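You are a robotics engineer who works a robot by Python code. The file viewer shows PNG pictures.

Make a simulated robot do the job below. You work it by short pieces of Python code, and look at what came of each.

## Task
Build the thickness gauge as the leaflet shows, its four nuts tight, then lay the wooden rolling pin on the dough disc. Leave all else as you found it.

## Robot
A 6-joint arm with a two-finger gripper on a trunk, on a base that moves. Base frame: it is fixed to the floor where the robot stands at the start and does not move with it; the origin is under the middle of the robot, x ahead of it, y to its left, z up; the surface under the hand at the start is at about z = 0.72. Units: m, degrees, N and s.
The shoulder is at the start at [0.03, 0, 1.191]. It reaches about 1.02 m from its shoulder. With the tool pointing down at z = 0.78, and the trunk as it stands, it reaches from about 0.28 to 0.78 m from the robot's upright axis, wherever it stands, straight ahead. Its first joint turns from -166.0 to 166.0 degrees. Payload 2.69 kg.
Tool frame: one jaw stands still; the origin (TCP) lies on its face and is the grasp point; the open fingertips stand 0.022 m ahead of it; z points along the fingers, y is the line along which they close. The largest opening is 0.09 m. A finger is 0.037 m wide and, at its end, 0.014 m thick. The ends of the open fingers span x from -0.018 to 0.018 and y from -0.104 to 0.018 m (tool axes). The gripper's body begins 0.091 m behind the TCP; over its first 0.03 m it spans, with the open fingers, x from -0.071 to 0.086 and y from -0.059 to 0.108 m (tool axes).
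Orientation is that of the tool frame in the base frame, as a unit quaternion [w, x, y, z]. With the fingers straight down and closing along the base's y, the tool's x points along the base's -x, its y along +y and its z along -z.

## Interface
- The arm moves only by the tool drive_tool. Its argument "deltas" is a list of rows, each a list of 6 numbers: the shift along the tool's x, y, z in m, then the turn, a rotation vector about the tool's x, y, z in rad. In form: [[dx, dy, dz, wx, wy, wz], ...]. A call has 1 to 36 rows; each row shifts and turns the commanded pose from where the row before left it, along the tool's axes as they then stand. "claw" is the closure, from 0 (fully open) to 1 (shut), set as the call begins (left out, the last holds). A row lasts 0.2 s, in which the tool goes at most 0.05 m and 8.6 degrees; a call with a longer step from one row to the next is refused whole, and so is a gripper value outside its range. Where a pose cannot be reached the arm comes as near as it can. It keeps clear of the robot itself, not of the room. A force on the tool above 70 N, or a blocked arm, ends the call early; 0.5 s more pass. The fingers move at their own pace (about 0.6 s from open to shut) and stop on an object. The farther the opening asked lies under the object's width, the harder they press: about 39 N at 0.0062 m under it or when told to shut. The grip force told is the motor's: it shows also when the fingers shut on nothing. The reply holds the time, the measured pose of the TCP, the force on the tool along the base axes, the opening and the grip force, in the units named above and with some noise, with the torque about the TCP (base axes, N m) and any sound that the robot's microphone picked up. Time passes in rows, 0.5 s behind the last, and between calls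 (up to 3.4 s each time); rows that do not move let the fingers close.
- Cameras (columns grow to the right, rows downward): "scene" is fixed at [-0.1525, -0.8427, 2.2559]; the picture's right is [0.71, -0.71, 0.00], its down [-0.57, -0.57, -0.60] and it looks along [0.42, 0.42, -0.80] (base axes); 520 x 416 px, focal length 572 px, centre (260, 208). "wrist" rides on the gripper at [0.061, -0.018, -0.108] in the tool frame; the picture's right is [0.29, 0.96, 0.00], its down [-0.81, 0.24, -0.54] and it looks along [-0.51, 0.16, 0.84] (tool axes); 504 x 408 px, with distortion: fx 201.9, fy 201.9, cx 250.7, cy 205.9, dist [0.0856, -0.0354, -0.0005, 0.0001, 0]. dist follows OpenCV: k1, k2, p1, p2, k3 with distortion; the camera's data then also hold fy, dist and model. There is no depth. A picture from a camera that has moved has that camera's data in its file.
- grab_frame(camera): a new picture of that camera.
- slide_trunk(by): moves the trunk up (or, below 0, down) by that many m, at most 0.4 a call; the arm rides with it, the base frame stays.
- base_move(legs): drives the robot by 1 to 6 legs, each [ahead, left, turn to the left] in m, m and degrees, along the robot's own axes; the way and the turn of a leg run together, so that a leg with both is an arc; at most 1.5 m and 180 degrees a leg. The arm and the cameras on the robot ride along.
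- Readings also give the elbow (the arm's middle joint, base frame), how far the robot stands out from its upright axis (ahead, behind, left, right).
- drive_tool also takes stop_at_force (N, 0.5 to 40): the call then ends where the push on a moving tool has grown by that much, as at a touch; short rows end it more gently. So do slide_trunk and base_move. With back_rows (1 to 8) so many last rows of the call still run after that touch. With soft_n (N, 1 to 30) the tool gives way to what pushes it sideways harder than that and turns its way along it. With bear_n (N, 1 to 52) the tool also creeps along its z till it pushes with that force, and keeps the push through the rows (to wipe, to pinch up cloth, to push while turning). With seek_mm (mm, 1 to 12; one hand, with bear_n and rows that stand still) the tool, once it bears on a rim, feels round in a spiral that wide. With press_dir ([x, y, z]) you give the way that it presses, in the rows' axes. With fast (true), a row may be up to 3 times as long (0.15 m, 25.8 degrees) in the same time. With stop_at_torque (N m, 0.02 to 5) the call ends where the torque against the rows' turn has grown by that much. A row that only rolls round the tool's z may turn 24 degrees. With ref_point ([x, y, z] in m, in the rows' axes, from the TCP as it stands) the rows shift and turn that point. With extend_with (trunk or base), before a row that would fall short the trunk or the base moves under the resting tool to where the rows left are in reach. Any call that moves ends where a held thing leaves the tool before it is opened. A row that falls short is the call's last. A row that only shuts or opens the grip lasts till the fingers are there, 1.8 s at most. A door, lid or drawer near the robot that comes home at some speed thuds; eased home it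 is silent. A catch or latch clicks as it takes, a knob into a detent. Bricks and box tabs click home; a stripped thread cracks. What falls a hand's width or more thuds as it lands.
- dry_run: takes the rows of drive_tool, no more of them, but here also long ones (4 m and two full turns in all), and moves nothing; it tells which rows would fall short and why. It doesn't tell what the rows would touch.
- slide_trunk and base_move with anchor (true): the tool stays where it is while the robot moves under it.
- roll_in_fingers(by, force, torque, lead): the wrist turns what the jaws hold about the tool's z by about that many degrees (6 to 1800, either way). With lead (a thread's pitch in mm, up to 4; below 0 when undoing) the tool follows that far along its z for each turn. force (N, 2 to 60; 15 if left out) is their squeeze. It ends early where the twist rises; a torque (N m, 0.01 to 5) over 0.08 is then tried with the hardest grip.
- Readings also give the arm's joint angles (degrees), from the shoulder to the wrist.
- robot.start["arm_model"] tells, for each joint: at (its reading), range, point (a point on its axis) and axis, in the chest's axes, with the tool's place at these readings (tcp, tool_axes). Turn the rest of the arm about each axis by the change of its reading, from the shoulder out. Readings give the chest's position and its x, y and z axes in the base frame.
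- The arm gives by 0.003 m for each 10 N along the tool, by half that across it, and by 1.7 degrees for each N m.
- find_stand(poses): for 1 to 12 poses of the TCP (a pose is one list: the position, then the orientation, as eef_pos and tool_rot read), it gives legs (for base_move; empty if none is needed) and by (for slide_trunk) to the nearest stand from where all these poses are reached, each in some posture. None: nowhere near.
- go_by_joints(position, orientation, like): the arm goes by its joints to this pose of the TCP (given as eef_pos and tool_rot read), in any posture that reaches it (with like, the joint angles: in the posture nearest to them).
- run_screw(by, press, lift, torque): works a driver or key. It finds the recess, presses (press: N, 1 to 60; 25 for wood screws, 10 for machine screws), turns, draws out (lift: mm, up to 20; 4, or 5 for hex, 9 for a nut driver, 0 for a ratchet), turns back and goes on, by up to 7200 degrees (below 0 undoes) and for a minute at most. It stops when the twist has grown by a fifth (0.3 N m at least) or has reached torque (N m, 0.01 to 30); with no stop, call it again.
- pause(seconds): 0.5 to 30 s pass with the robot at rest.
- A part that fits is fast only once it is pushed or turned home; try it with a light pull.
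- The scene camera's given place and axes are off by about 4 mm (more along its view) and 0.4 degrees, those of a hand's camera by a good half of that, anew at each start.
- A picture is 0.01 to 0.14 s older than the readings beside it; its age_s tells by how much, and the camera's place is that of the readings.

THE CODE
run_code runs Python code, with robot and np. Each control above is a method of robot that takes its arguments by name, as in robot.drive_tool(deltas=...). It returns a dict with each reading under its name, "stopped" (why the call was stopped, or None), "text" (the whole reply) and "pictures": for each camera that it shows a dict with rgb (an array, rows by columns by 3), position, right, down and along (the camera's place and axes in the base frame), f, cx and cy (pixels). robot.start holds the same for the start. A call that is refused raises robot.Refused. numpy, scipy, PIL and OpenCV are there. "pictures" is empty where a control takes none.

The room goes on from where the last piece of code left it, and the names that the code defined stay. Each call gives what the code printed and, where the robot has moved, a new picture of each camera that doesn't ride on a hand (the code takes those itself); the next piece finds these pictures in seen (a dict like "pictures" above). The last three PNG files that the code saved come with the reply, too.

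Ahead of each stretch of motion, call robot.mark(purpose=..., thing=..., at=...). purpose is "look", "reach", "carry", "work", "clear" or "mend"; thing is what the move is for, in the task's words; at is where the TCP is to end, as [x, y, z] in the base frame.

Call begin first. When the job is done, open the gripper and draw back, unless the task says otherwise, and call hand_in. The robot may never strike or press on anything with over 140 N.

Request:
begin()

```text
The code runs in /workdir/runs/start0.
clock: 0.0
eef_pos: [0.3931, 0.2193, 0.9341]
tool_rot: [0.0, -0.001, 1.0, -0.001]
wrist_force: [0.6, -0.6, 0.5]
torque: [-0.01, 0.0, -0.04]
gripper_width: 0.0901
finger_force: 0.0
joint angles: [-31.2, 32.7, 0.0, 126.8, -0.1, 20.4, 31.3]
elbow: [0.2459, 0.1289, 1.5108]
trunk travel left (down, up): [-0.259, 0.281]
robot x, y, heading: [0.0025, 0.0011, -0.2]
stands out: [0.484, 0.27, 0.336, 0.27]
chest position: [0.0029, 0.0018, 1.1899]
chest axes: [[1.0, 0.0, -0.0025], [0.0, 1.0, -0.0012], [0.0025, 0.0012, 1.0]]
at 0 s; pictures: scene
```

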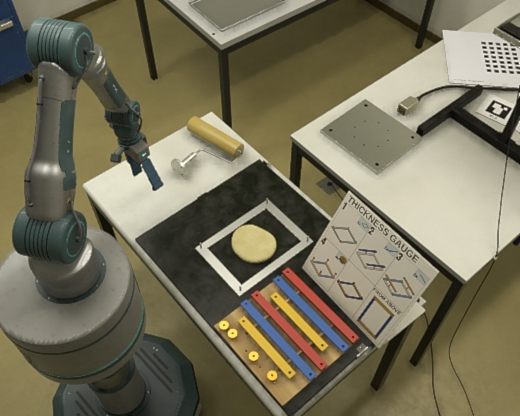

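```python
from PIL import Image
import cv2
print({k:v for k,v in robot.start.items() if k not in('pictures',)})
s=robot.grab_frame(camera='scene'); w=robot.grab_frame(camera='wrist')
ps=s['pictures']['scene']; pw=w['pictures']['wrist']
print({k:v for k,v in ps.items() if k!='rgb'});print({k:v for k,v in pw.items() if k!='rgb'})
def save(img,name,box=None,sc=2):
    if box: img=img[box[1]:box[3],box[0]:box[2]]
    Image.fromarray(cv2.resize(np.ascontiguousarray(img),None,fx=sc,fy=sc,interpolation=cv2.INTER_CUBIC)).save(name)
save(ps['rgb'],'a.png',(290,180,450,360),6)
save(ps['rgb'],'b.png',(160,180,380,416),5)
save(pw['rgb'],'c.png',None,2)
```

```text
{'stopped': None, 'text': 'clock: 0.0\neef_pos: [0.3931, 0.2193, 0.9341]\ntool_rot: [0.0, -0.001, 1.0, -0.001]\nwrist_force: [0.6, -0.6, 0.5]\ntorque: [-0.01, 0.0, -0.04]\ngripper_width: 0.0901\nfinger_force: 0.0\njoint angles: [-31.2, 32.7, 0.0, 126.8, -0.1, 20.4, 31.3]\nelbow: [0.2459, 0.1289, 1.5108]\ntrunk travel left (down, up): [-0.259, 0.281]\nrobot x, y, heading: [0.0025, 0.0011, -0.2]\nstands out: [0.484, 0.27, 0.336, 0.27]\nchest position: [0.0029, 0.0018, 1.1899]\nchest axes: [[1.0, 0.0, -0.0025], [0.0, 1.0, -0.0012], [0.0025, 0.0012, 1.0]]', 'clock': 0.0, 'eef_pos': [0.3931, 0.2193, 0.9341], 'tool_rot': [0.0, -0.001, 1.0, -0.001], 'wrist_force': [0.6, -0.6, 0.5], 'torque': [-0.01, 0.0, -0.04], 'gripper_width': 0.0901, 'finger_force': 0.0, 'joint angles': [-31.2, 32.7, 0.0, 126.8, -0.1, 20.4, 31.3], 'elbow': [0.2459, 0.1289, 1.5108], 'trunk travel left (down, up)': [-0.259, 0.281], 'robot x, y, heading': [0.0025, 0.0011, -0.2], 'stands out': [0.484, 0.27, 0.336, 0.27], 'chest position': [0.0029, 0.0018, 1.1899], 'chest axes': [[1.0, 0.0, -0.0025], [0.0, 1.0, -0.0012], [0.0025, 0.0012, 1.0]], 'arm_model': {'at':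 [-31.23, 32.74, 0.0, 126.76, -0.09, 20.43, 31.31], 'range': [[-164.0, 164.0], [-84.0, 118.0], [0.0, 0.0], [2.0, 147.0], [-164.0, 164.0], [-115.0, 115.0], [-172.0, 172.0]], 'point': [[0.0275, -0.0013, -0.1724], [0.027, -0.0015, 0.0007], [0.0831, 0.0325, 0.1033], [0.2423, 0.1291, 0.3212], [0.3101, 0.1702, 0.2231], [0.3869, 0.2167, -0.0152], [0.3871, 0.2168, -0.0852]], 'axis': [[0.0025, 0.0012, -1.0], [-0.5185, 0.8551, -0.0002], [0.0, 0.0, 0.0], [-0.5185, 0.8551, -0.0002], [0.3017, 0.1827, -0.9357], [-0.5198, 0.8543, -0.0008], [0.0038, 0.0014, -1.0]], 'slides': [False, False, False, False, False, False, False], 'tcp': [0.3878, 0.217, -0.2532], 'tool_axes': [[-1.0, -0.0001, -0.0038], [-0.0001, 1.0, 0.0014], [0.0038, 0.0014, -1.0]]}}
{'position': array([-0.1525, -0.8427,  2.2559]), 'right': array([ 0.7073, -0.7069,  0.    ]), 'down': array([-0.5652, -0.5655, -0.6006]), 'along': array([ 0.4246,  0.4248, -0.7995]), 'f': 571.5, 'cx': 260.0, 'cy': 208.0, 'age_s': 0.075}
{'position': array([0.3314, 0.2013, 1.0417]), 'right': array([-2.865e-01,  9.581e-01,  2.000e-04]), 'down': array([0.8088, 0.2416, 0.5362]), 'along': array([ 0.5137,  0.1538, -0.8441]), 'f': 201.9, 'cx': 250.7, 'cy': 205.9, 'fy': 201.9, 'dist': array([ 0.0856, -0.0354, -0.0005,  0.0001,  0.    ]), 'model': 'radial', 'age_s': 0.084}
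at 0 s; pictures: a.png, b.png, c.png
```

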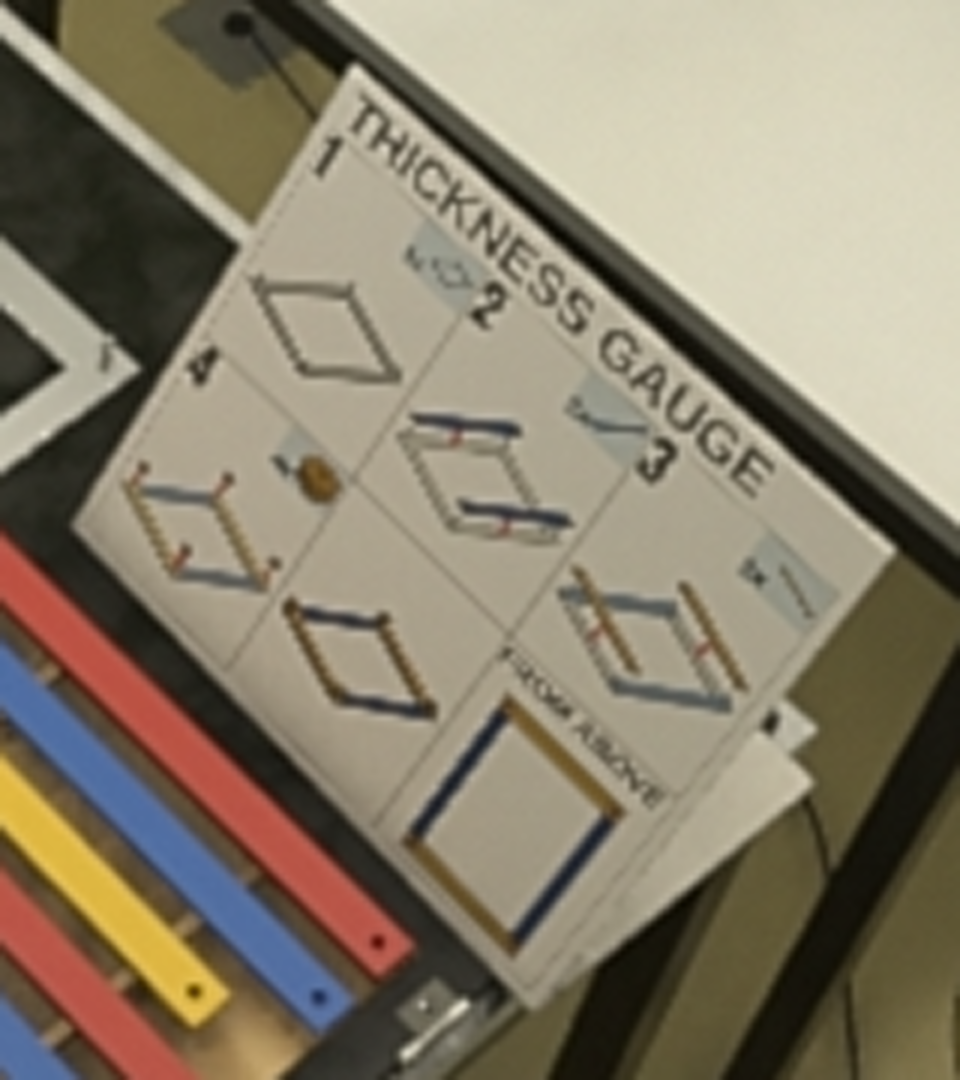

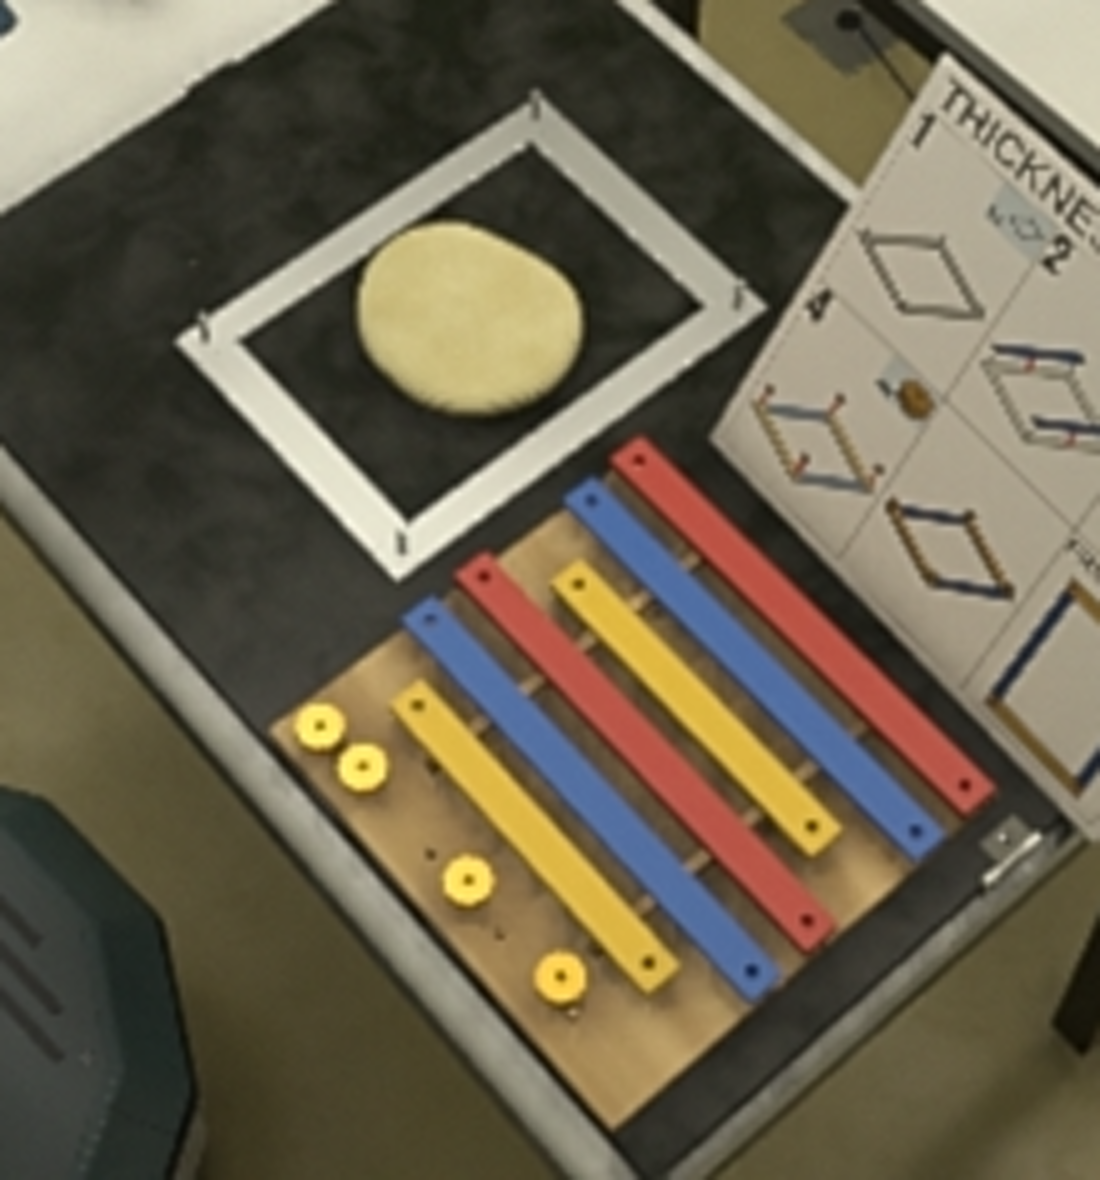

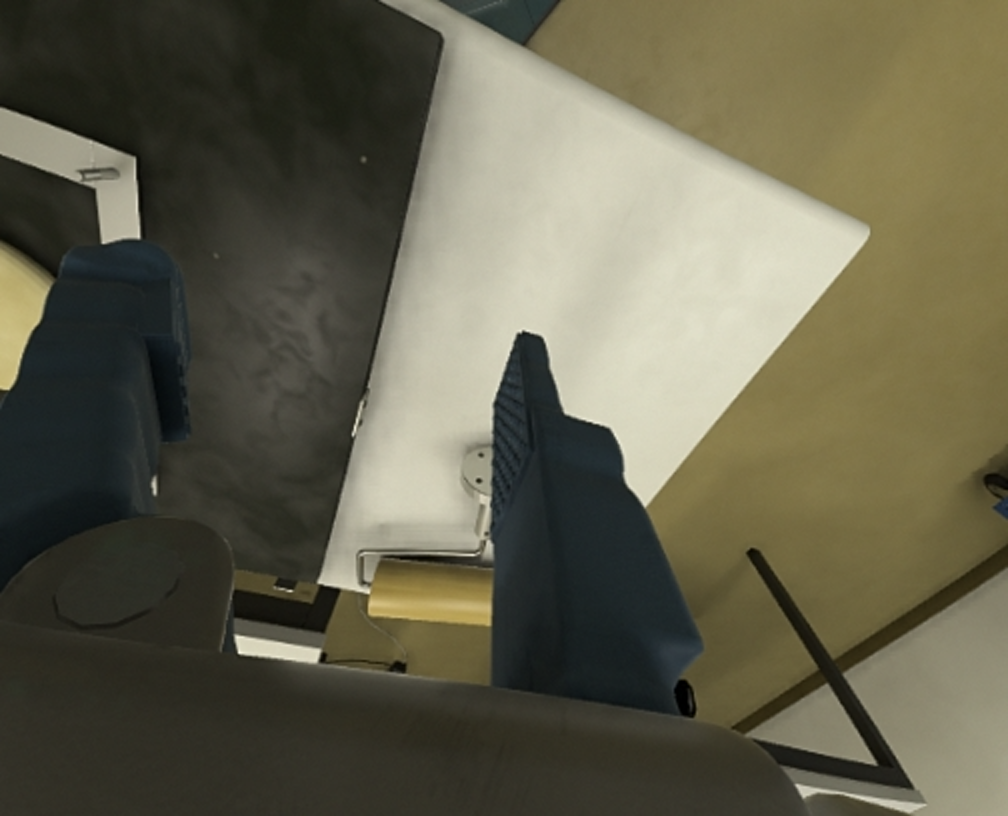

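```python
def avg(cam,n=12):
    fr=[robot.grab_frame(camera=cam)['pictures'][cam] for _ in range(n)]
    p=dict(fr[-1]); p['f32']=np.mean([f['rgb'].astype(np.float32) for f in fr],0); p['rgb']=np.clip(p['f32']+.5,0,255).astype(np.uint8)
    for k in('position','right','down','along'): p[k]=np.mean([f[k] for f in fr],0)
    return p
S0=avg('scene',16); W0=avg('wrist',8)
def ray(p,u,v):
    if 'dist' in p:
        K=np.array([[p['f'],0,p['cx']],[0,p['fy'],p['cy']],[0,0,1]])
        x,y=cv2.undistortPointsIter(np.array([[[u,v]]],float),K,np.array(p['dist']),None,None,(3,100,1e-9))[0,0]
    else: x,y=(u-p['cx'])/p['f'],(v-p['cy'])/p['f']
    d=x*np.array(p['right'])+y*np.array(p['down'])+np.array(p['along']); return np.array(p['position']),d/np.linalg.norm(d)
def hit(p,u,v,z):
    o,d=ray(p,u,v); return o+d*(z-o[2])/d[2]
def proj(p,P):
    P=np.atleast_2d(P)-p['position']; c=np.stack([P@p['right'],P@p['down'],P@p['along']],1)
    x,y=c[:,0]/c[:,2],c[:,1]/c[:,2]
    if 'dist' in p:
        k1,k2,p1,p2,k3=p['dist']; r=x*x+y*y; g=1+k1*r+k2*r*r+k3*r**3
        x,y=x*g+2*p1*x*y+p2*(r+2*x*x),y*g+p1*(r+2*y*y)+2*p2*x*y
    return np.stack([p['f']*x+p['cx'],p['f']*y+p['cy']],1)
def ortho(p,x0,x1,y0,y1,z,res=0.0005):
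    xs=np.arange(x1,x0,-res); ys=np.arange(y1,y0,-res)
    X,Y=np.meshgrid(xs,ys,indexing='ij'); uv=proj(p,np.stack([X.ravel(),Y.ravel(),np.full(X.size,z)],1)).astype(np.float32).reshape(*X.shape,2)
    return cv2.remap(p['rgb'],uv[...,0],uv[...,1],cv2.INTER_CUBIC)
save(S0['rgb'],'a.png',(150,100,270,200),9)
# leaflet rectified
src=np.float32([[290+352/6,180+63/6],[290+897/6,180+548/6],[290+530/6,180+1008/6],[290+72/6,180+525/6]])-0.42
M=cv2.getPerspectiveTransform(src,np.float32([[0,0],[1100,0],[1100,850],[0,850]]))
Image.fromarray(cv2.warpPerspective(S0['rgb'],M,(1100,850),flags=cv2.INTER_LANCZOS4)).save('b.png')
Image.fromarray(ortho(S0,0.15,0.95,-0.6,0.6,0.725,0.001)).save('c.png')
print(robot.pause.__doc__)
```

```text
None
at 0 s; pictures: a.png, b.png, c.png
```

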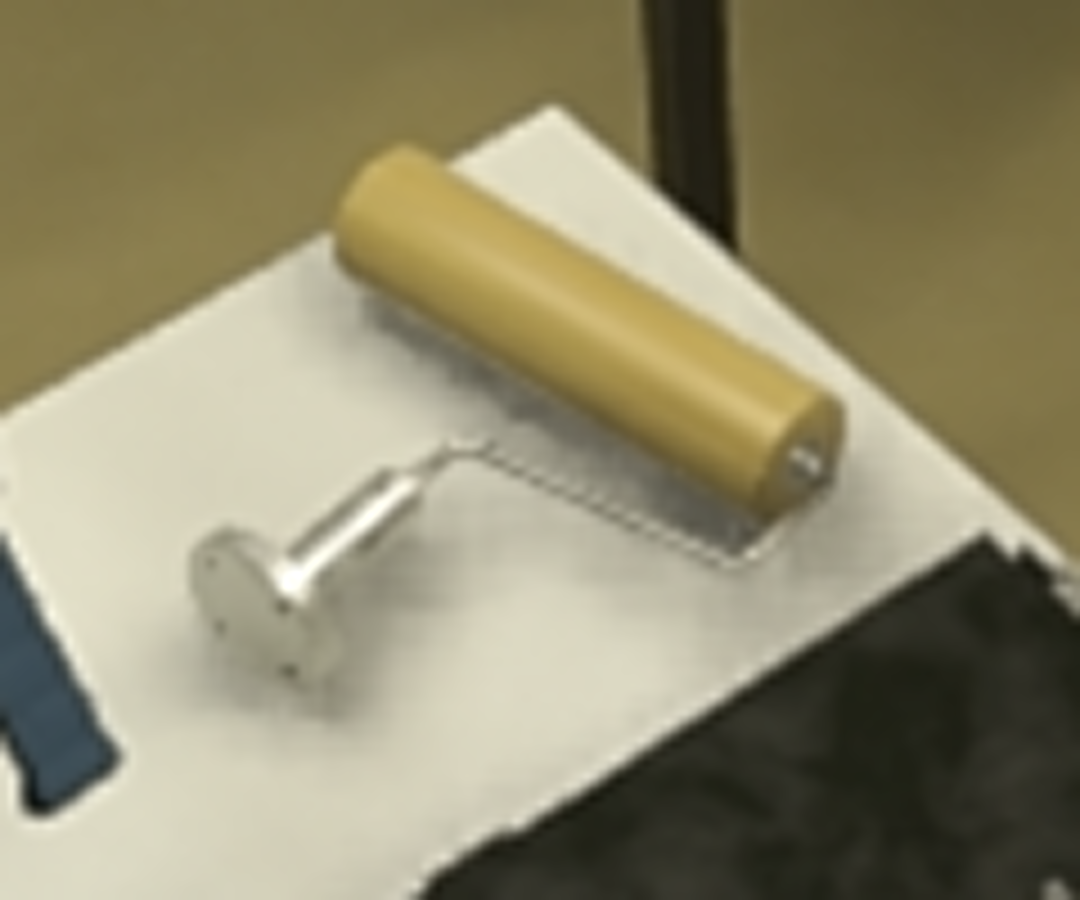

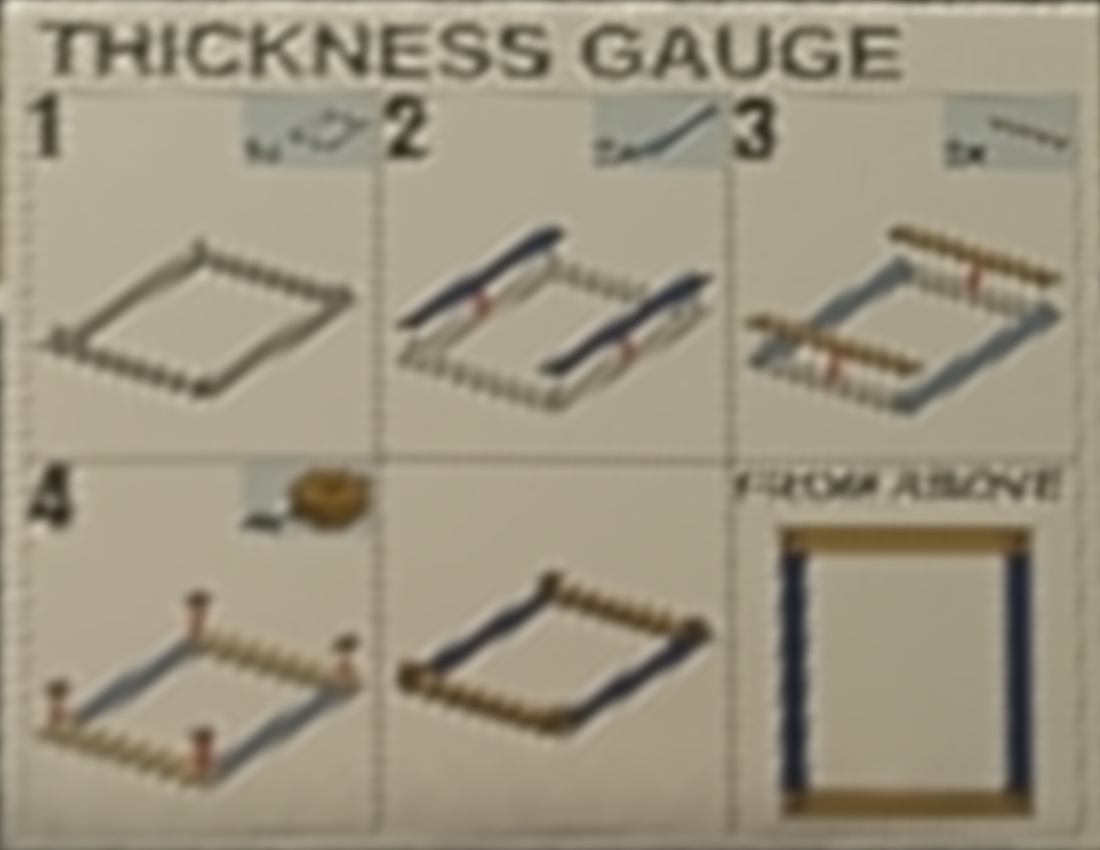

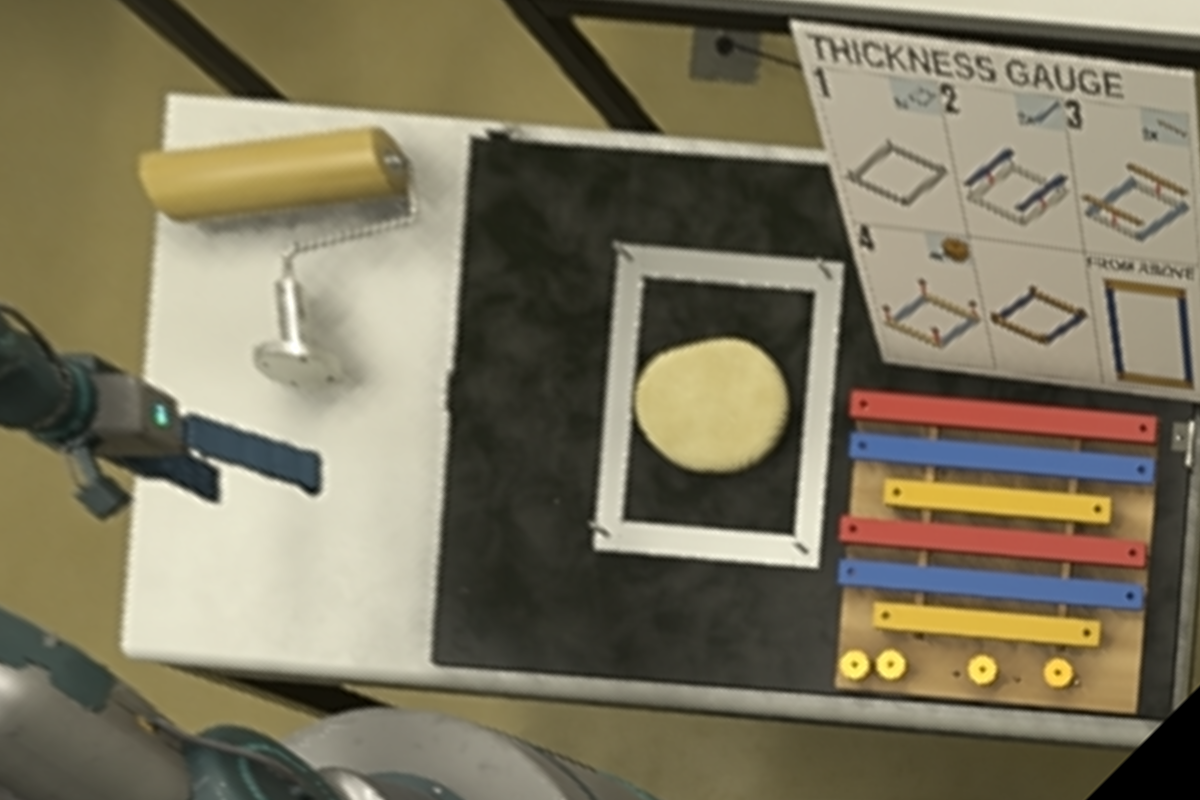

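```python
save(S0['rgb'],'a.png',(85,85,185,205),9)
Image.fromarray(ortho(S0,0.22,0.6,-0.6,-0.2,0.745,0.0004)).save('b.png')
g=(255*(W0['f32']/255)**0.6).astype(np.uint8)
save(g,'c.png',None,2.4)
```

```text
at 0 s; pictures: a.png, b.png, c.png
```

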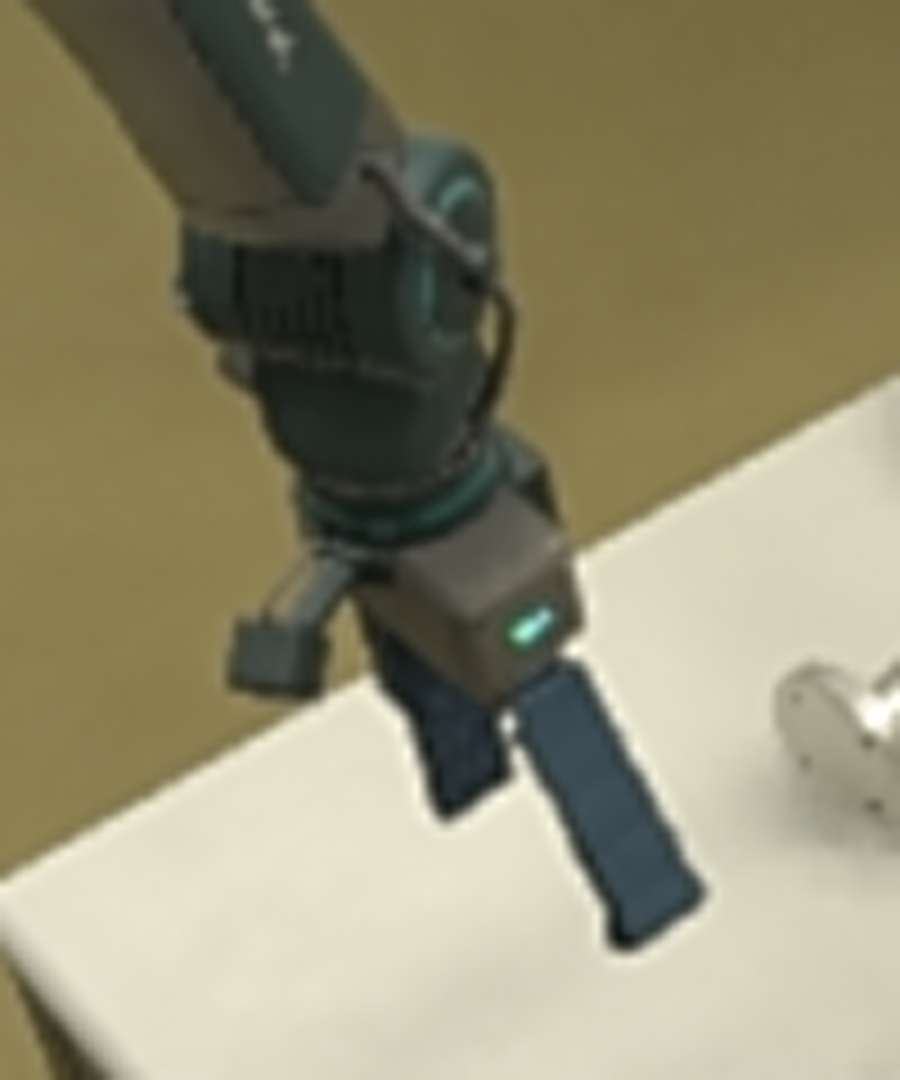

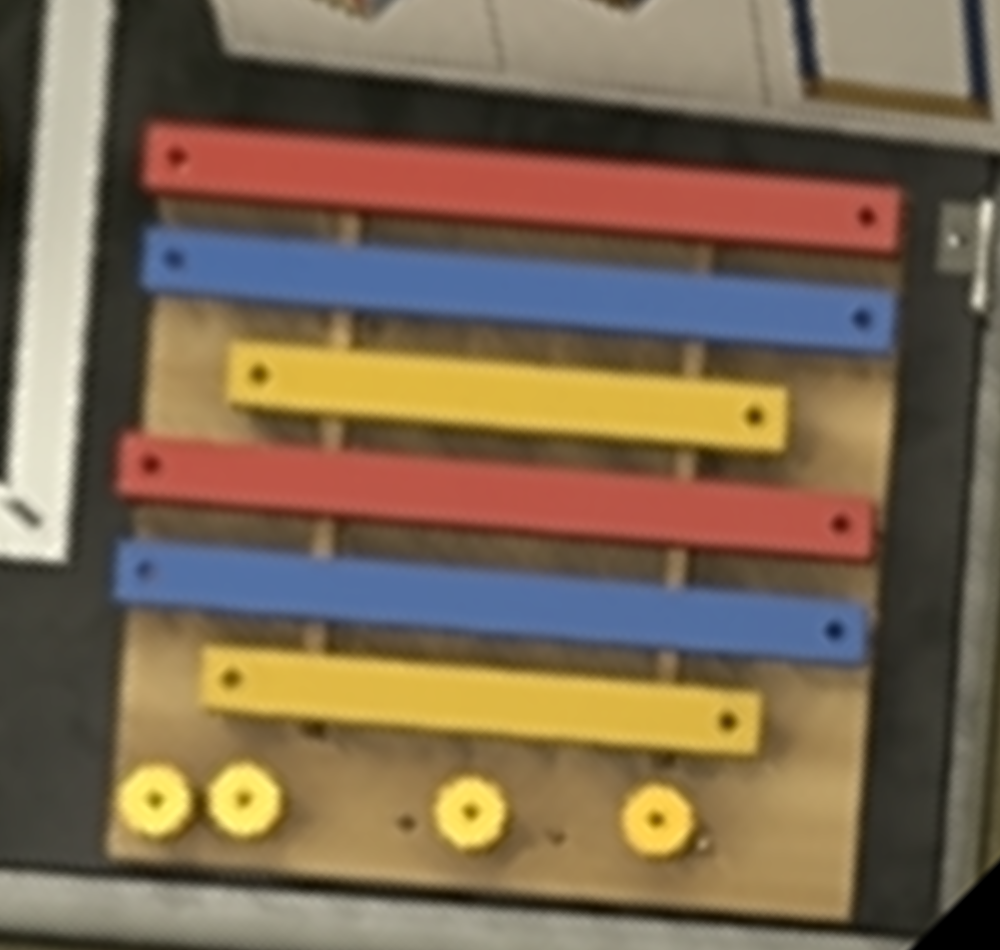

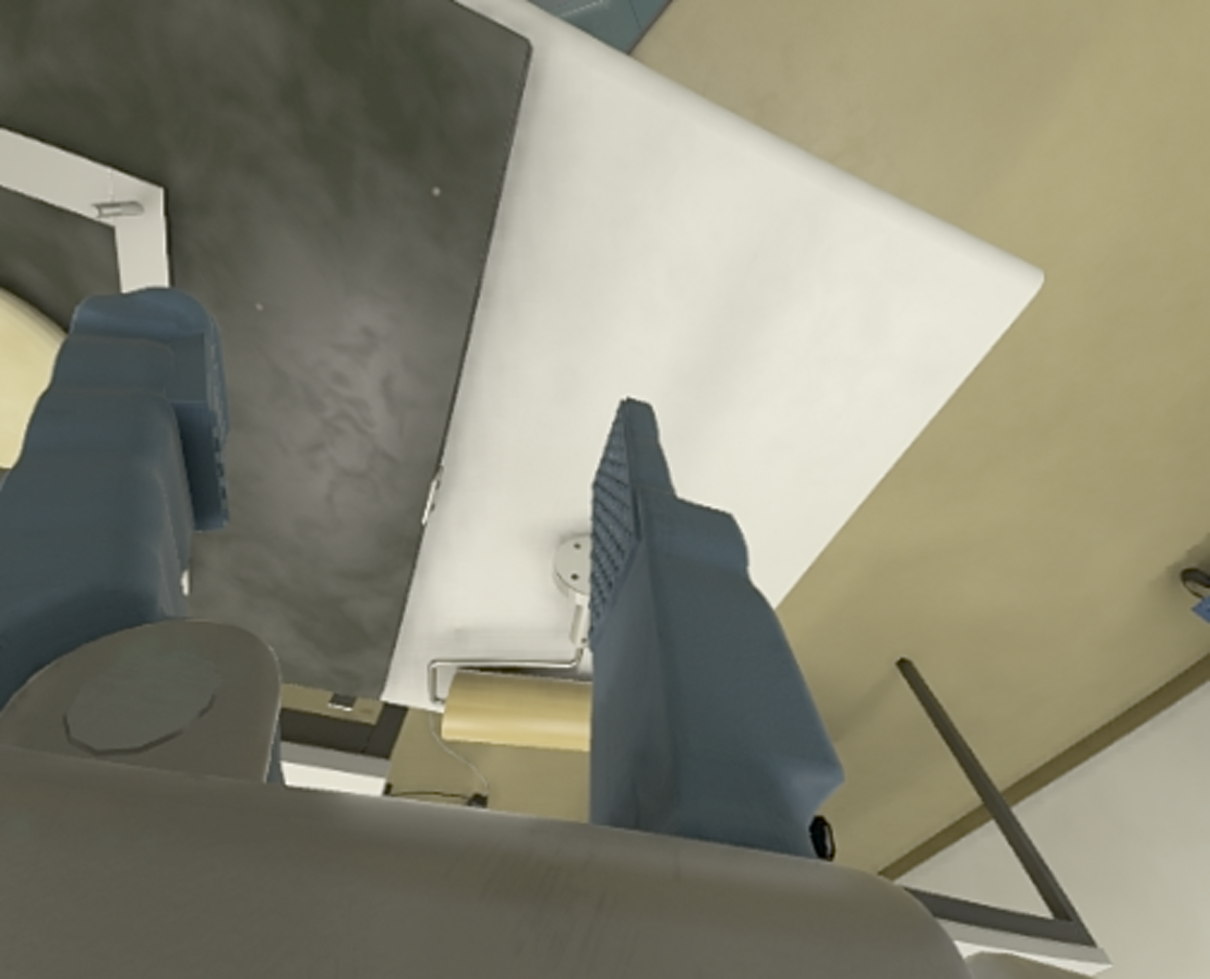

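```python
from scipy.spatial.transform import Rotation as Rot
def RM(q): return Rot.from_quat([q[1],q[2],q[3],q[0]]).as_matrix()
def QW(R):
    q=Rot.from_matrix(R).as_quat(); return [float(q[3]),float(q[0]),float(q[1]),float(q[2])]
r=robot.grab_frame(camera='wrist'); print(r.keys()); print(r['text'])
T0=np.array(robot.start['eef_pos']); R0=RM(robot.start['tool_rot'])
def overlay(p,name,pts=(),lines=(),box=None,sc=2,gam=1):
    img=p['rgb']
    if gam!=1: img=(255*(img/255)**gam).astype(np.uint8)
    if box is None: box=(0,0,img.shape[1],img.shape[0])
    im=cv2.resize(np.ascontiguousarray(img[box[1]:box[3],box[0]:box[2]]),None,fx=sc,fy=sc,interpolation=cv2.INTER_CUBIC)
    f=lambda P:((proj(p,P)-box[:2]+.5)*sc-.5)
    for P in pts:
        u=f(P)[0]; cv2.drawMarker(im,(int(round(u[0])),int(round(u[1]))),(255,0,255),cv2.MARKER_CROSS,9,1)
    for L in lines:
        L=np.array(L); L=np.concatenate([np.linspace(L[i],L[i+1],8) for i in range(len(L)-1)])
        cv2.polylines(im,[np.round(f(L)*16).astype(np.int32)],False,(0,255,0),1,cv2.LINE_AA,4)
    Image.fromarray(im).save(name)
tw=lambda P:T0+np.array(P)@R0.T
L=[tw([[.018,y,.022],[-.018,y,.022],[-.018,y,-.02],[.018,y,-.02],[.018,y,.022]]) for y in(0,-.09)]
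overlay(W0,'a.png',[T0,tw([.018,0,0]),tw([.018,0.014,.022]),tw([.018,-.104,.022])],L,sc=2.4,gam=.6)
overlay(S0,'b.png',[T0],L,box=(85,85,185,205),sc=9)
```

```text
dict_keys(['stopped', 'text', 'taken', 'pictures'])
taken
at 0 s; pictures: a.png, b.png
```

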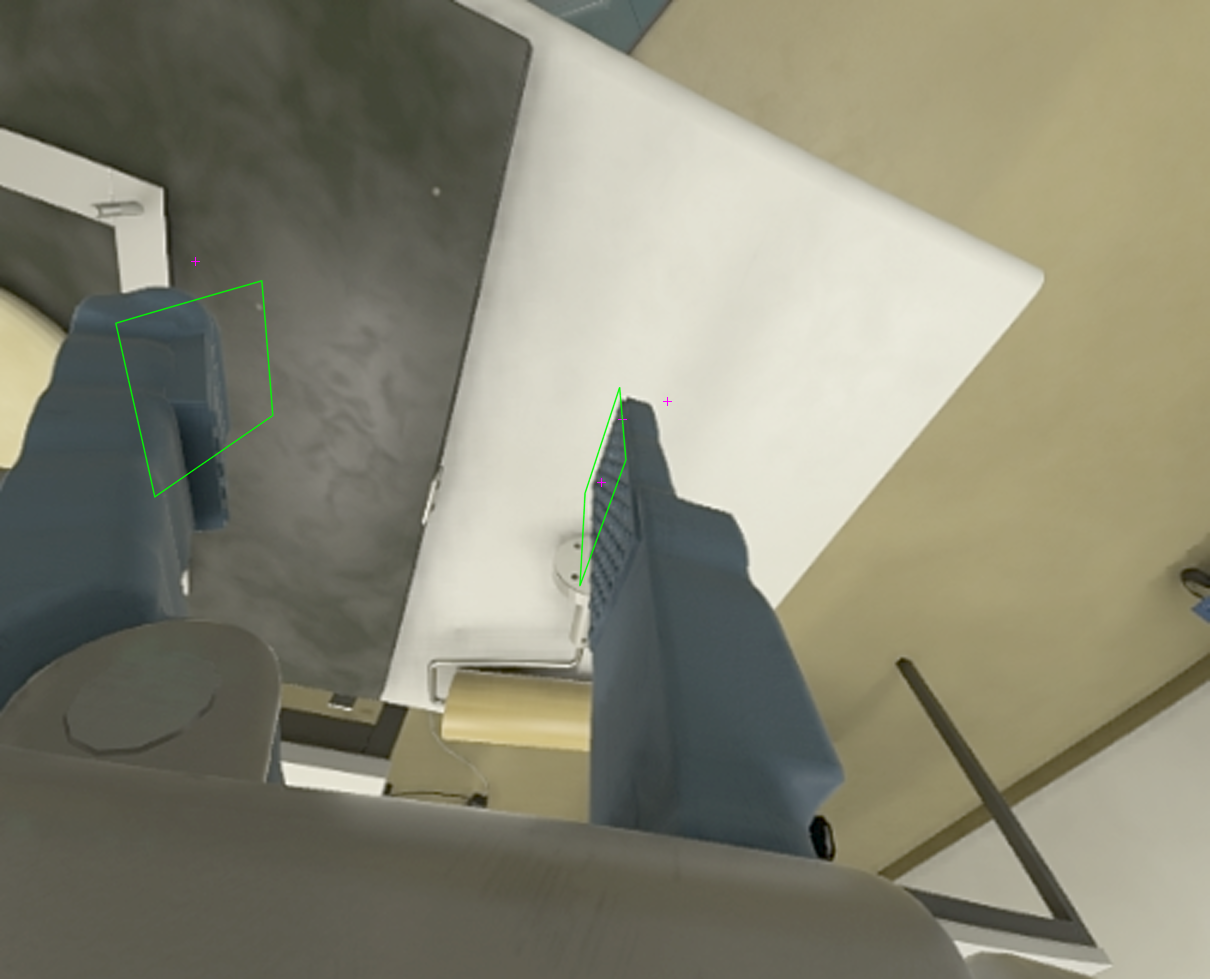

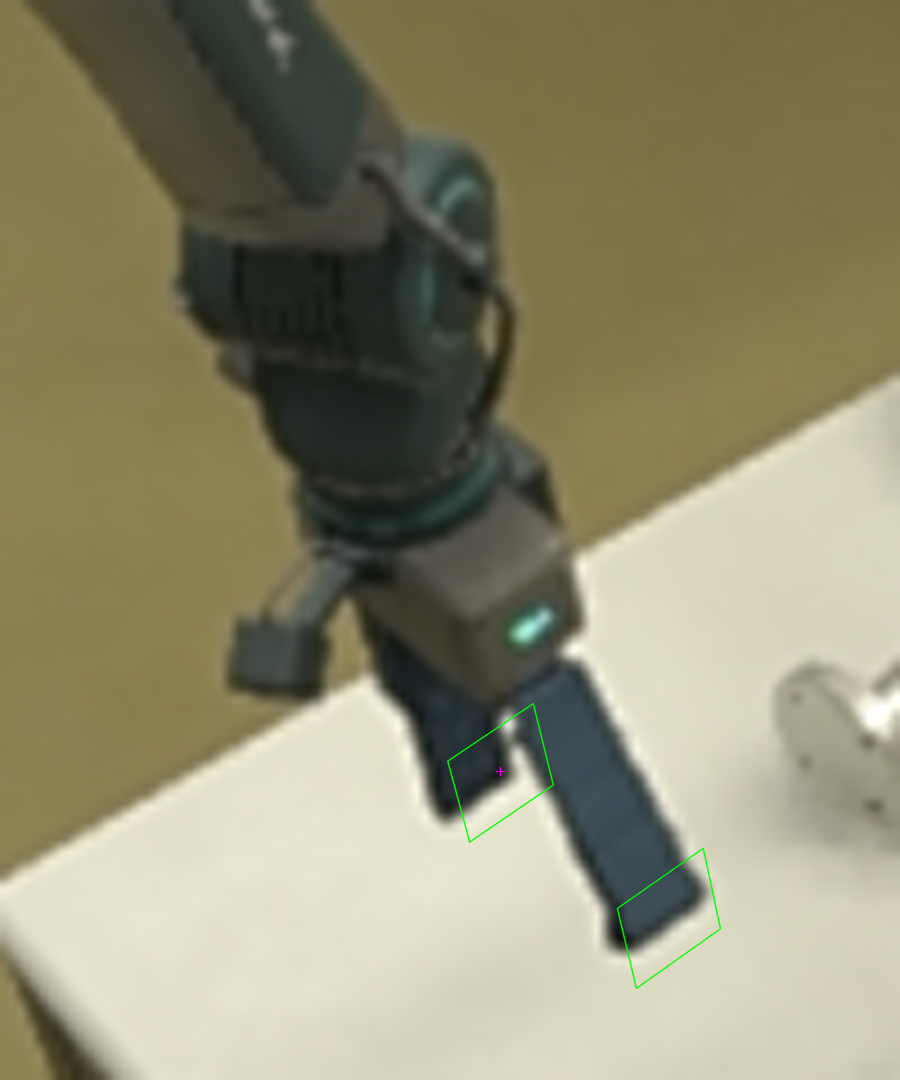

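```python
np.set_printoptions(precision=4,suppress=True,linewidth=160)
fr=[robot.grab_frame(camera='wrist')['pictures']['wrist'] for _ in range(5)]
for f in fr: print(f['position'],f['right'],f['along'],f['rgb'][100,300])
print('cam in tool',R0.T@(W0['position']-T0),R0.T@W0['right'],R0.T@W0['down'],R0.T@W0['along'])
o2=lambda u,v:(0.6-v*.0004,-0.2-u*.0004)
for n,a,b in[('blue2',(174,259),(862,318)),('yel2',(259,374),(754,415)),('blue1',(146,570),(834,629)),('yel1',(231,679),(728,721))]:
    a=np.array(o2(*a));b=np.array(o2(*b));print(n,a,b,(a+b)/2,np.linalg.norm(a-b),np.degrees(np.arctan2(*(a-b)[::-1])))
for u,v in[(156,799),(243,799),(470,811),(656,819)]:print('nut',o2(u,v))
for u,v in[(207,337),(536,115),(738,305),(403,551)]:print('stud',hit(S0,160+u/5-.4,180+v/5-.4,0.725))
# leaflet
bl=hit(S0,*src[3],0.725);br=hit(S0,*src[2],0.725);print(bl,br,np.linalg.norm(bl-br))
for z in np.arange(.8,1,.02):
    a=hit(S0,*src[0],z);b=hit(S0,*src[1],z);print(round(z,2),a,b,np.linalg.norm(a-b),(a-bl)@(br-bl))
```

```text
[0.3314 0.2013 1.0417] [-0.2865  0.9581  0.0002] [ 0.5137  0.1538 -0.8441] [193 191 171]
[0.3314 0.2013 1.0417] [-0.2865  0.9581  0.0002] [ 0.5137  0.1538 -0.8441] [208 205 184]
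[0.3314 0.2013 1.0417] [-0.2865  0.9581  0.0002] [ 0.5137  0.1538 -0.8441] [206 203 182]
[0.3314 0.2013 1.0417] [-0.2865  0.9581  0.0002] [ 0.5137  0.1538 -0.8441] [193 191 170]
[0.3314 0.2013 1.0417] [-0.2865  0.9581  0.0002] [ 0.5137  0.1538 -0.8441] [209 206 185]
cam in tool [ 0.0617 -0.0181 -0.1076] [ 0.2846  0.9587 -0.0021] [-0.8093  0.2389 -0.5367] [-0.514   0.1545  0.8438]
blue2 [ 0.4964 -0.2696] [ 0.4728 -0.5448] [ 0.4846 -0.4072] 0.2762100649867777 85.09854551547964
yel2 [ 0.4504 -0.3036] [ 0.434  -0.5016] [ 0.4422 -0.4026] 0.19867803099487372 85.26509720312504
blue1 [ 0.372  -0.2584] [ 0.3484 -0.5336] [ 0.3602 -0.396 ] 0.2762100649867778 85.09854551547964
yel1 [ 0.3284 -0.2924] [ 0.3116 -0.4912] [ 0.32   -0.3918] 0.1995085963060239 85.16958004171006
nut (0.2804, -0.2624)
nut (0.2804, -0.2972)
nut (0.27559999999999996, -0.388)
nut (0.2724, -0.46240000000000003)
stud [ 0.4176 -0.0063  0.725 ]
stud [ 0.6929 -0.0294  0.725 ]
stud [ 0.6752 -0.2291  0.725 ]
stud [ 0.3994 -0.2059  0.725 ]
[ 0.5896 -0.2832  0.725 ] [ 0.5473 -0.6148  0.725 ] 0.3343607566585672
0.8 [ 0.8761 -0.221   0.8   ] [ 0.8298 -0.6055  0.8   ] 0.387293106573694 -0.03274826135088081
0.82 [ 0.862  -0.2295  0.82  ] [ 0.8163 -0.6087  0.82  ] 0.3819727809115786 -0.029317704296424177
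0.84 [ 0.8478 -0.2381  0.84  ] [ 0.8028 -0.612   0.84  ] 0.3766524552494631 -0.02588714724196749
0.86 [ 0.8337 -0.2466  0.86  ] [ 0.7893 -0.6153  0.86  ] 0.3713321295873476 -0.022456590187510807
0.88 [ 0.8196 -0.2551  0.88  ] [ 0.7758 -0.6185  0.88  ] 0.3660118039252322 -0.019026033133054163
0.9 [ 0.8054 -0.2637  0.9   ] [ 0.7623 -0.6218  0.9   ] 0.3606914782631167 -0.015595476078597474
0.92 [ 0.7913 -0.2722  0.92  ] [ 0.7488 -0.625   0.92  ] 0.35537115260100127 -0.012164919024140835
0.94 [ 0.7772 -0.2808  0.94  ] [ 0.7353 -0.6283  0.94  ] 0.35005082693888584 -0.00873436196968415
0.96 [ 0.763  -0.2893  0.96  ] [ 0.7218 -0.6316  0.96  ] 0.34473050127677046 -0.005303804915227503
0.98 [ 0.7489 -0.2978  0.98  ] [ 0.7083 -0.6348  0.98  ] 0.339410175614655 -0.0018732478607708623
at 0 s; pictures: none, as the robot has not moved
```

```python
RD=np.diag([-1.,1,-1])
def RY(yaw): return Rot.from_euler('z',yaw,degrees=True).as_matrix()@RD
def yaw_of(R): return np.degrees(np.arctan2(-R[1,0],-R[0,0]))
last=dict(robot.start); LOG=[]
def upd(r,show=True):
    global last
    last=r; LOG.append({k:v for k,v in r.items() if k!='pictures'})
    if show:
        R=RM(r['tool_rot'])
        print('t',r['clock'],'pos',r['eef_pos'],'yaw %.2f'%yaw_of(R),'zax',R[:2,2],'F',r['wrist_force'],'T',r['torque'],'w',r['gripper_width'],r['finger_force'],'stop',r['stopped'])
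        ex=[l for l in r['text'].split('\n') if l.split(':')[0] not in robot.start]
        if ex: print('   ',ex)
    return r
def cur(): return np.array(last['eef_pos']),RM(last['tool_rot'])
def rows_from(poses,p,R):
    rows=[]
    for q,S in poses:
        rows.append([float(x) for x in np.r_[R.T@(q-p),Rot.from_matrix(R.T@S).as_rotvec()]]); p,R=q,S
    return rows
def plan(pts,R1,p0,R0,step=0.04,ang=8.0,rot=(0,1),rad=0.04,nmin=2):
    P=[np.array(p0,float)]+[np.array(q,float) for q in pts]; D=[P[0]]
    for i in range(1,len(P)-1):
        a,b,c=P[i-1],P[i],P[i+1]; la,lc=np.linalg.norm(a-b),np.linalg.norm(c-b)
        s=b+(a-b)/la*min(rad,la*.5); e=b+(c-b)/lc*min(rad,lc*.5)
        D+=[(1-t)**2*s+2*t*(1-t)*b+t*t*e for t in np.linspace(0,1,12)]
    D=np.array(D+[P[-1]]); L=np.r_[0,np.cumsum(np.linalg.norm(np.diff(D,axis=0),axis=1)+1e-12)]
    rv=Rot.from_matrix(R1@R0.T).as_rotvec()
    for n in range(nmin,200):
        v=np.minimum(1,np.minimum(np.arange(1,n+1),np.arange(n,0,-1))/2.5); u=np.cumsum(v)/v.sum()
        poses=[(np.array([np.interp(t*L[-1],L,D[:,k]) for k in range(3)]),Rot.from_rotvec(rv*np.clip((t-rot[0])/(rot[1]-rot[0]),0,1)).as_matrix()@R0) for t in u]
        rows=np.array(rows_from(poses,p0,R0))
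        if np.linalg.norm(rows[:,:3],axis=1).max()<=step and np.degrees(np.linalg.norm(rows[:,3:],axis=1).max())<=ang: break
    return rows.tolist()
def go(pts,R1=None,w=None,step=0.04,ang=8.0,rot=(0,1),rad=0.04,nmin=2,still=0,dry=False,frm=None,**kw):
    p0,R0=cur() if frm is None else frm
    if np.ndim(pts)==1: pts=[pts]
    if R1 is None: R1=R0
    elif np.isscalar(R1): R1=RY(R1)
    rows=plan(pts,R1,p0,R0,step,ang,rot,rad,nmin)+[[0.]*6]*still
    if dry: r=robot.dry_run(deltas=rows); print(len(rows),r['text']); return r
    if w is not None: kw['claw']=float(np.clip(1-w/0.09,0,1))
    return upd(robot.drive_tool(deltas=rows,**kw))
V={}
def snap(name,n=8):
    p=avg('wrist',n); p['tcp'],p['R']=cur(); p['rd']=LOG[-1] if LOG else None; V[name]=p; return p
W0['tcp'],W0['R']=T0,R0; V['0']=W0
robot.mark(purpose='reach',thing='first blue strip',at=[0.497,-0.39,0.765])
go([0.48,0.02,0.915],-30,w=0.03)
pA=snap('A'); overlay(pA,'a.png',sc=2.4,gam=.8)
go([0.505,-0.18,0.89],-65)
pB=snap('B'); overlay(pB,'b.png',sc=2.4,gam=.8)
for p in(pA,pB): print(p['R'].T@(p['position']-p['tcp']),p['R'].T@p['right'],p['R'].T@p['along'])
```

```text
t 2.9 pos [0.4794, 0.0182, 0.9144] yaw -30.13 zax [-0.003  -0.0033] F [-0.1, 0.8, -0.3] T [0.03, -0.01, 0.03] w 0.0297 0.0 stop None
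    ["joints allow a turn about the tool's z of: [140.0, -200.0]"]
t 4.8 pos [0.5062, -0.1807, 0.8885] yaw -65.09 zax [0.0022 0.0034] F [-0.7, -0.7, 0.6] T [-0.01, 0.01, 0.0] w 0.0297 0.1 stop None
    ["joints allow a turn about the tool's z of: [130.0, -210.0]"]
[ 0.0615 -0.0183 -0.108 ] [ 0.2904  0.9569 -0.0023] [-0.5151  0.1584  0.8424]
[ 0.0613 -0.0177 -0.1079] [0.29   0.9571 0.0005] [-0.5149  0.1556  0.843 ]
at 5 s; pictures: scene, a.png, b.png
```

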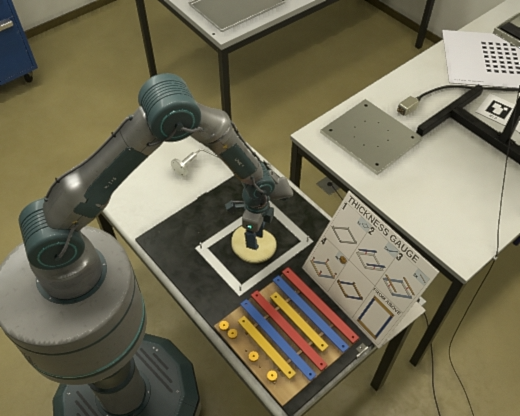

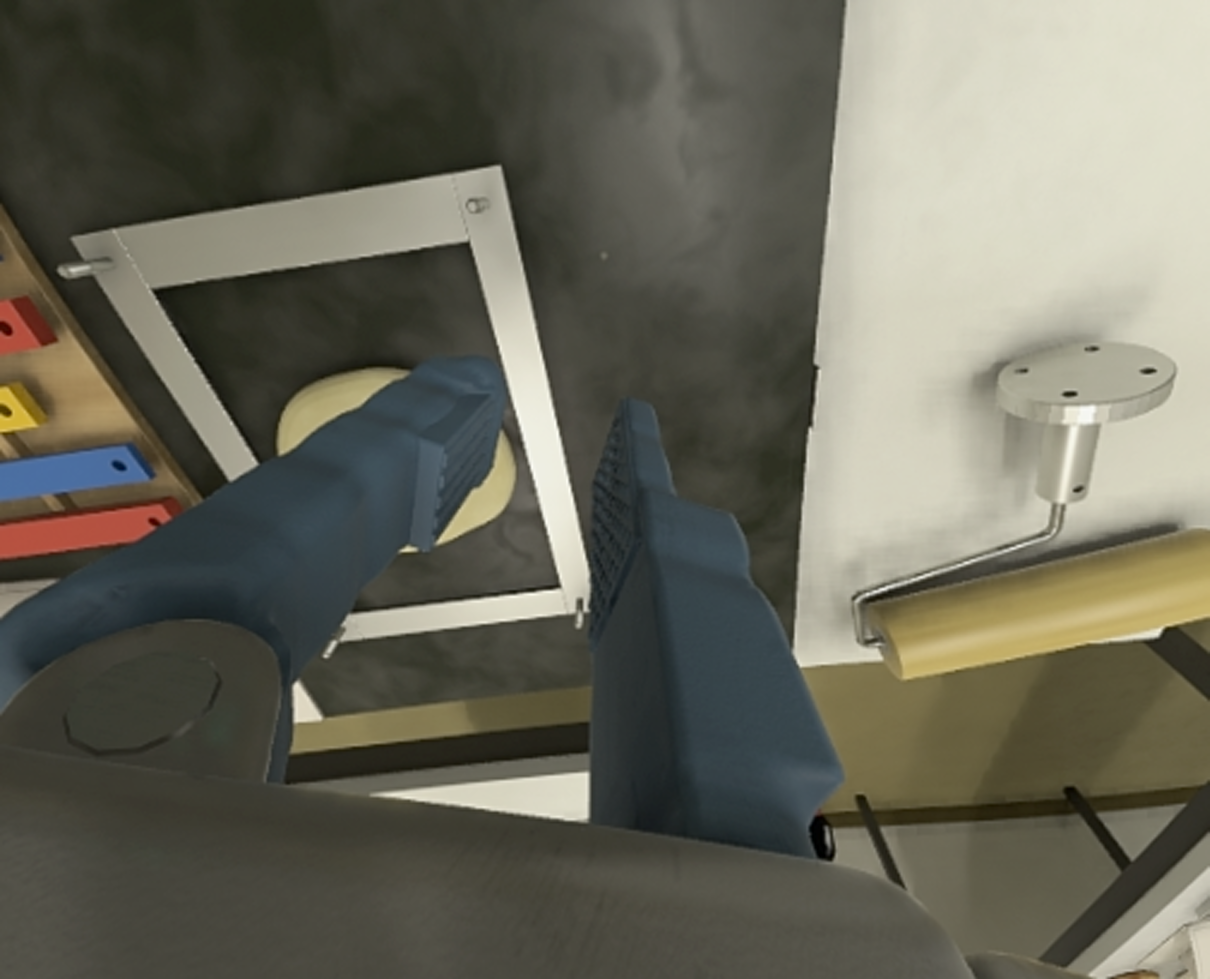

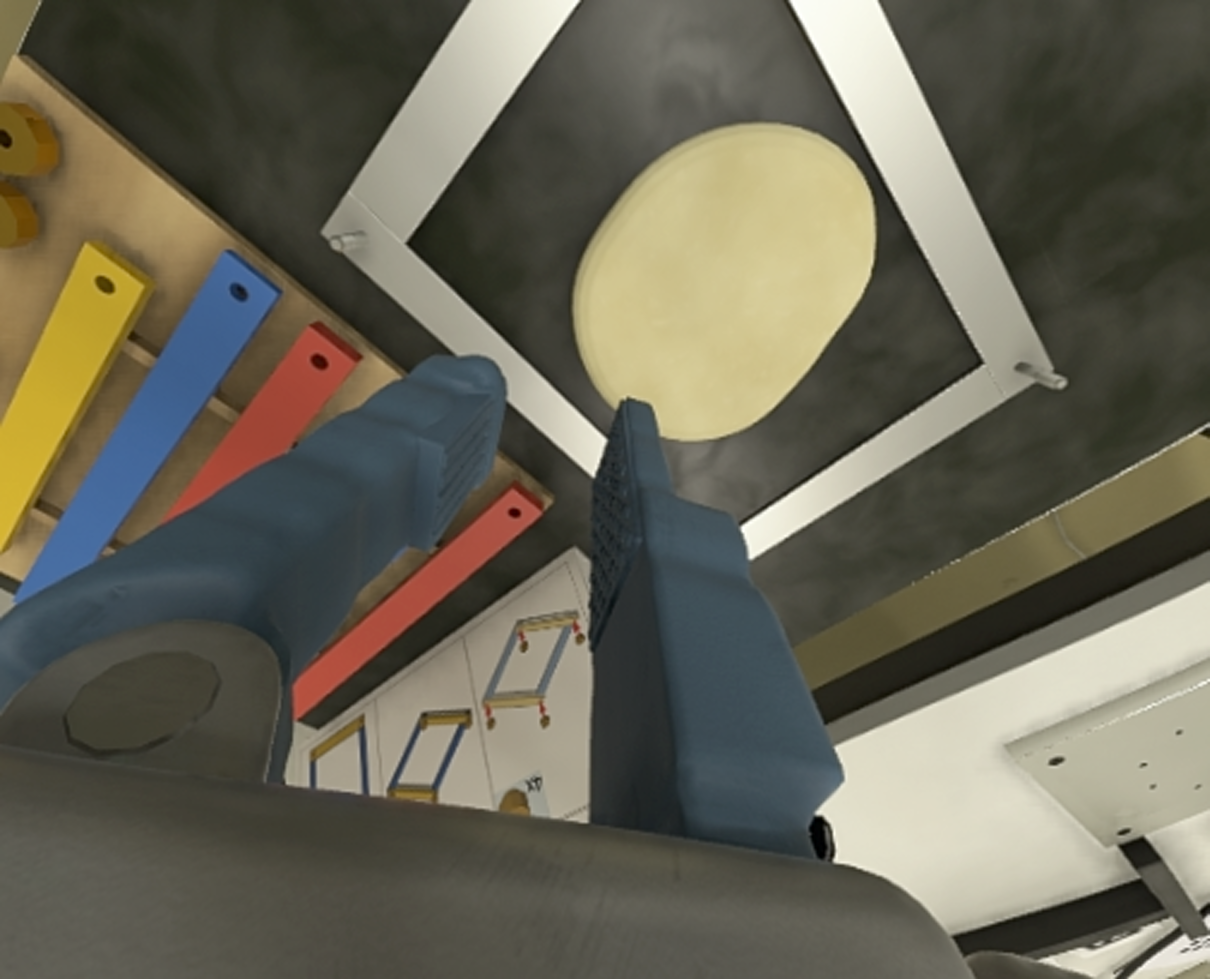

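```python
go([0.498,-0.36,0.85],-94.8)
pC=snap('C'); overlay(pC,'a.png',sc=2.4,gam=.8)
p=pC;print(p['R'].T@(p['position']-p['tcp']),p['R'].T@p['right'],p['R'].T@p['along'])
```

```text
t 7.0 pos [0.495, -0.3574, 0.8524] yaw -94.78 zax [0.0072 0.0039] F [-0.3, -0.2, 0.6] T [-0.02, -0.04, 0.0] w 0.0297 0.0 stop None
    ["joints allow a turn about the tool's z of: [110.0, -230.0]"]
[ 0.061  -0.0181 -0.1076] [0.2889 0.9574 0.0016] [-0.5133  0.1536  0.8444]
at 7 s; pictures: scene, a.png
```

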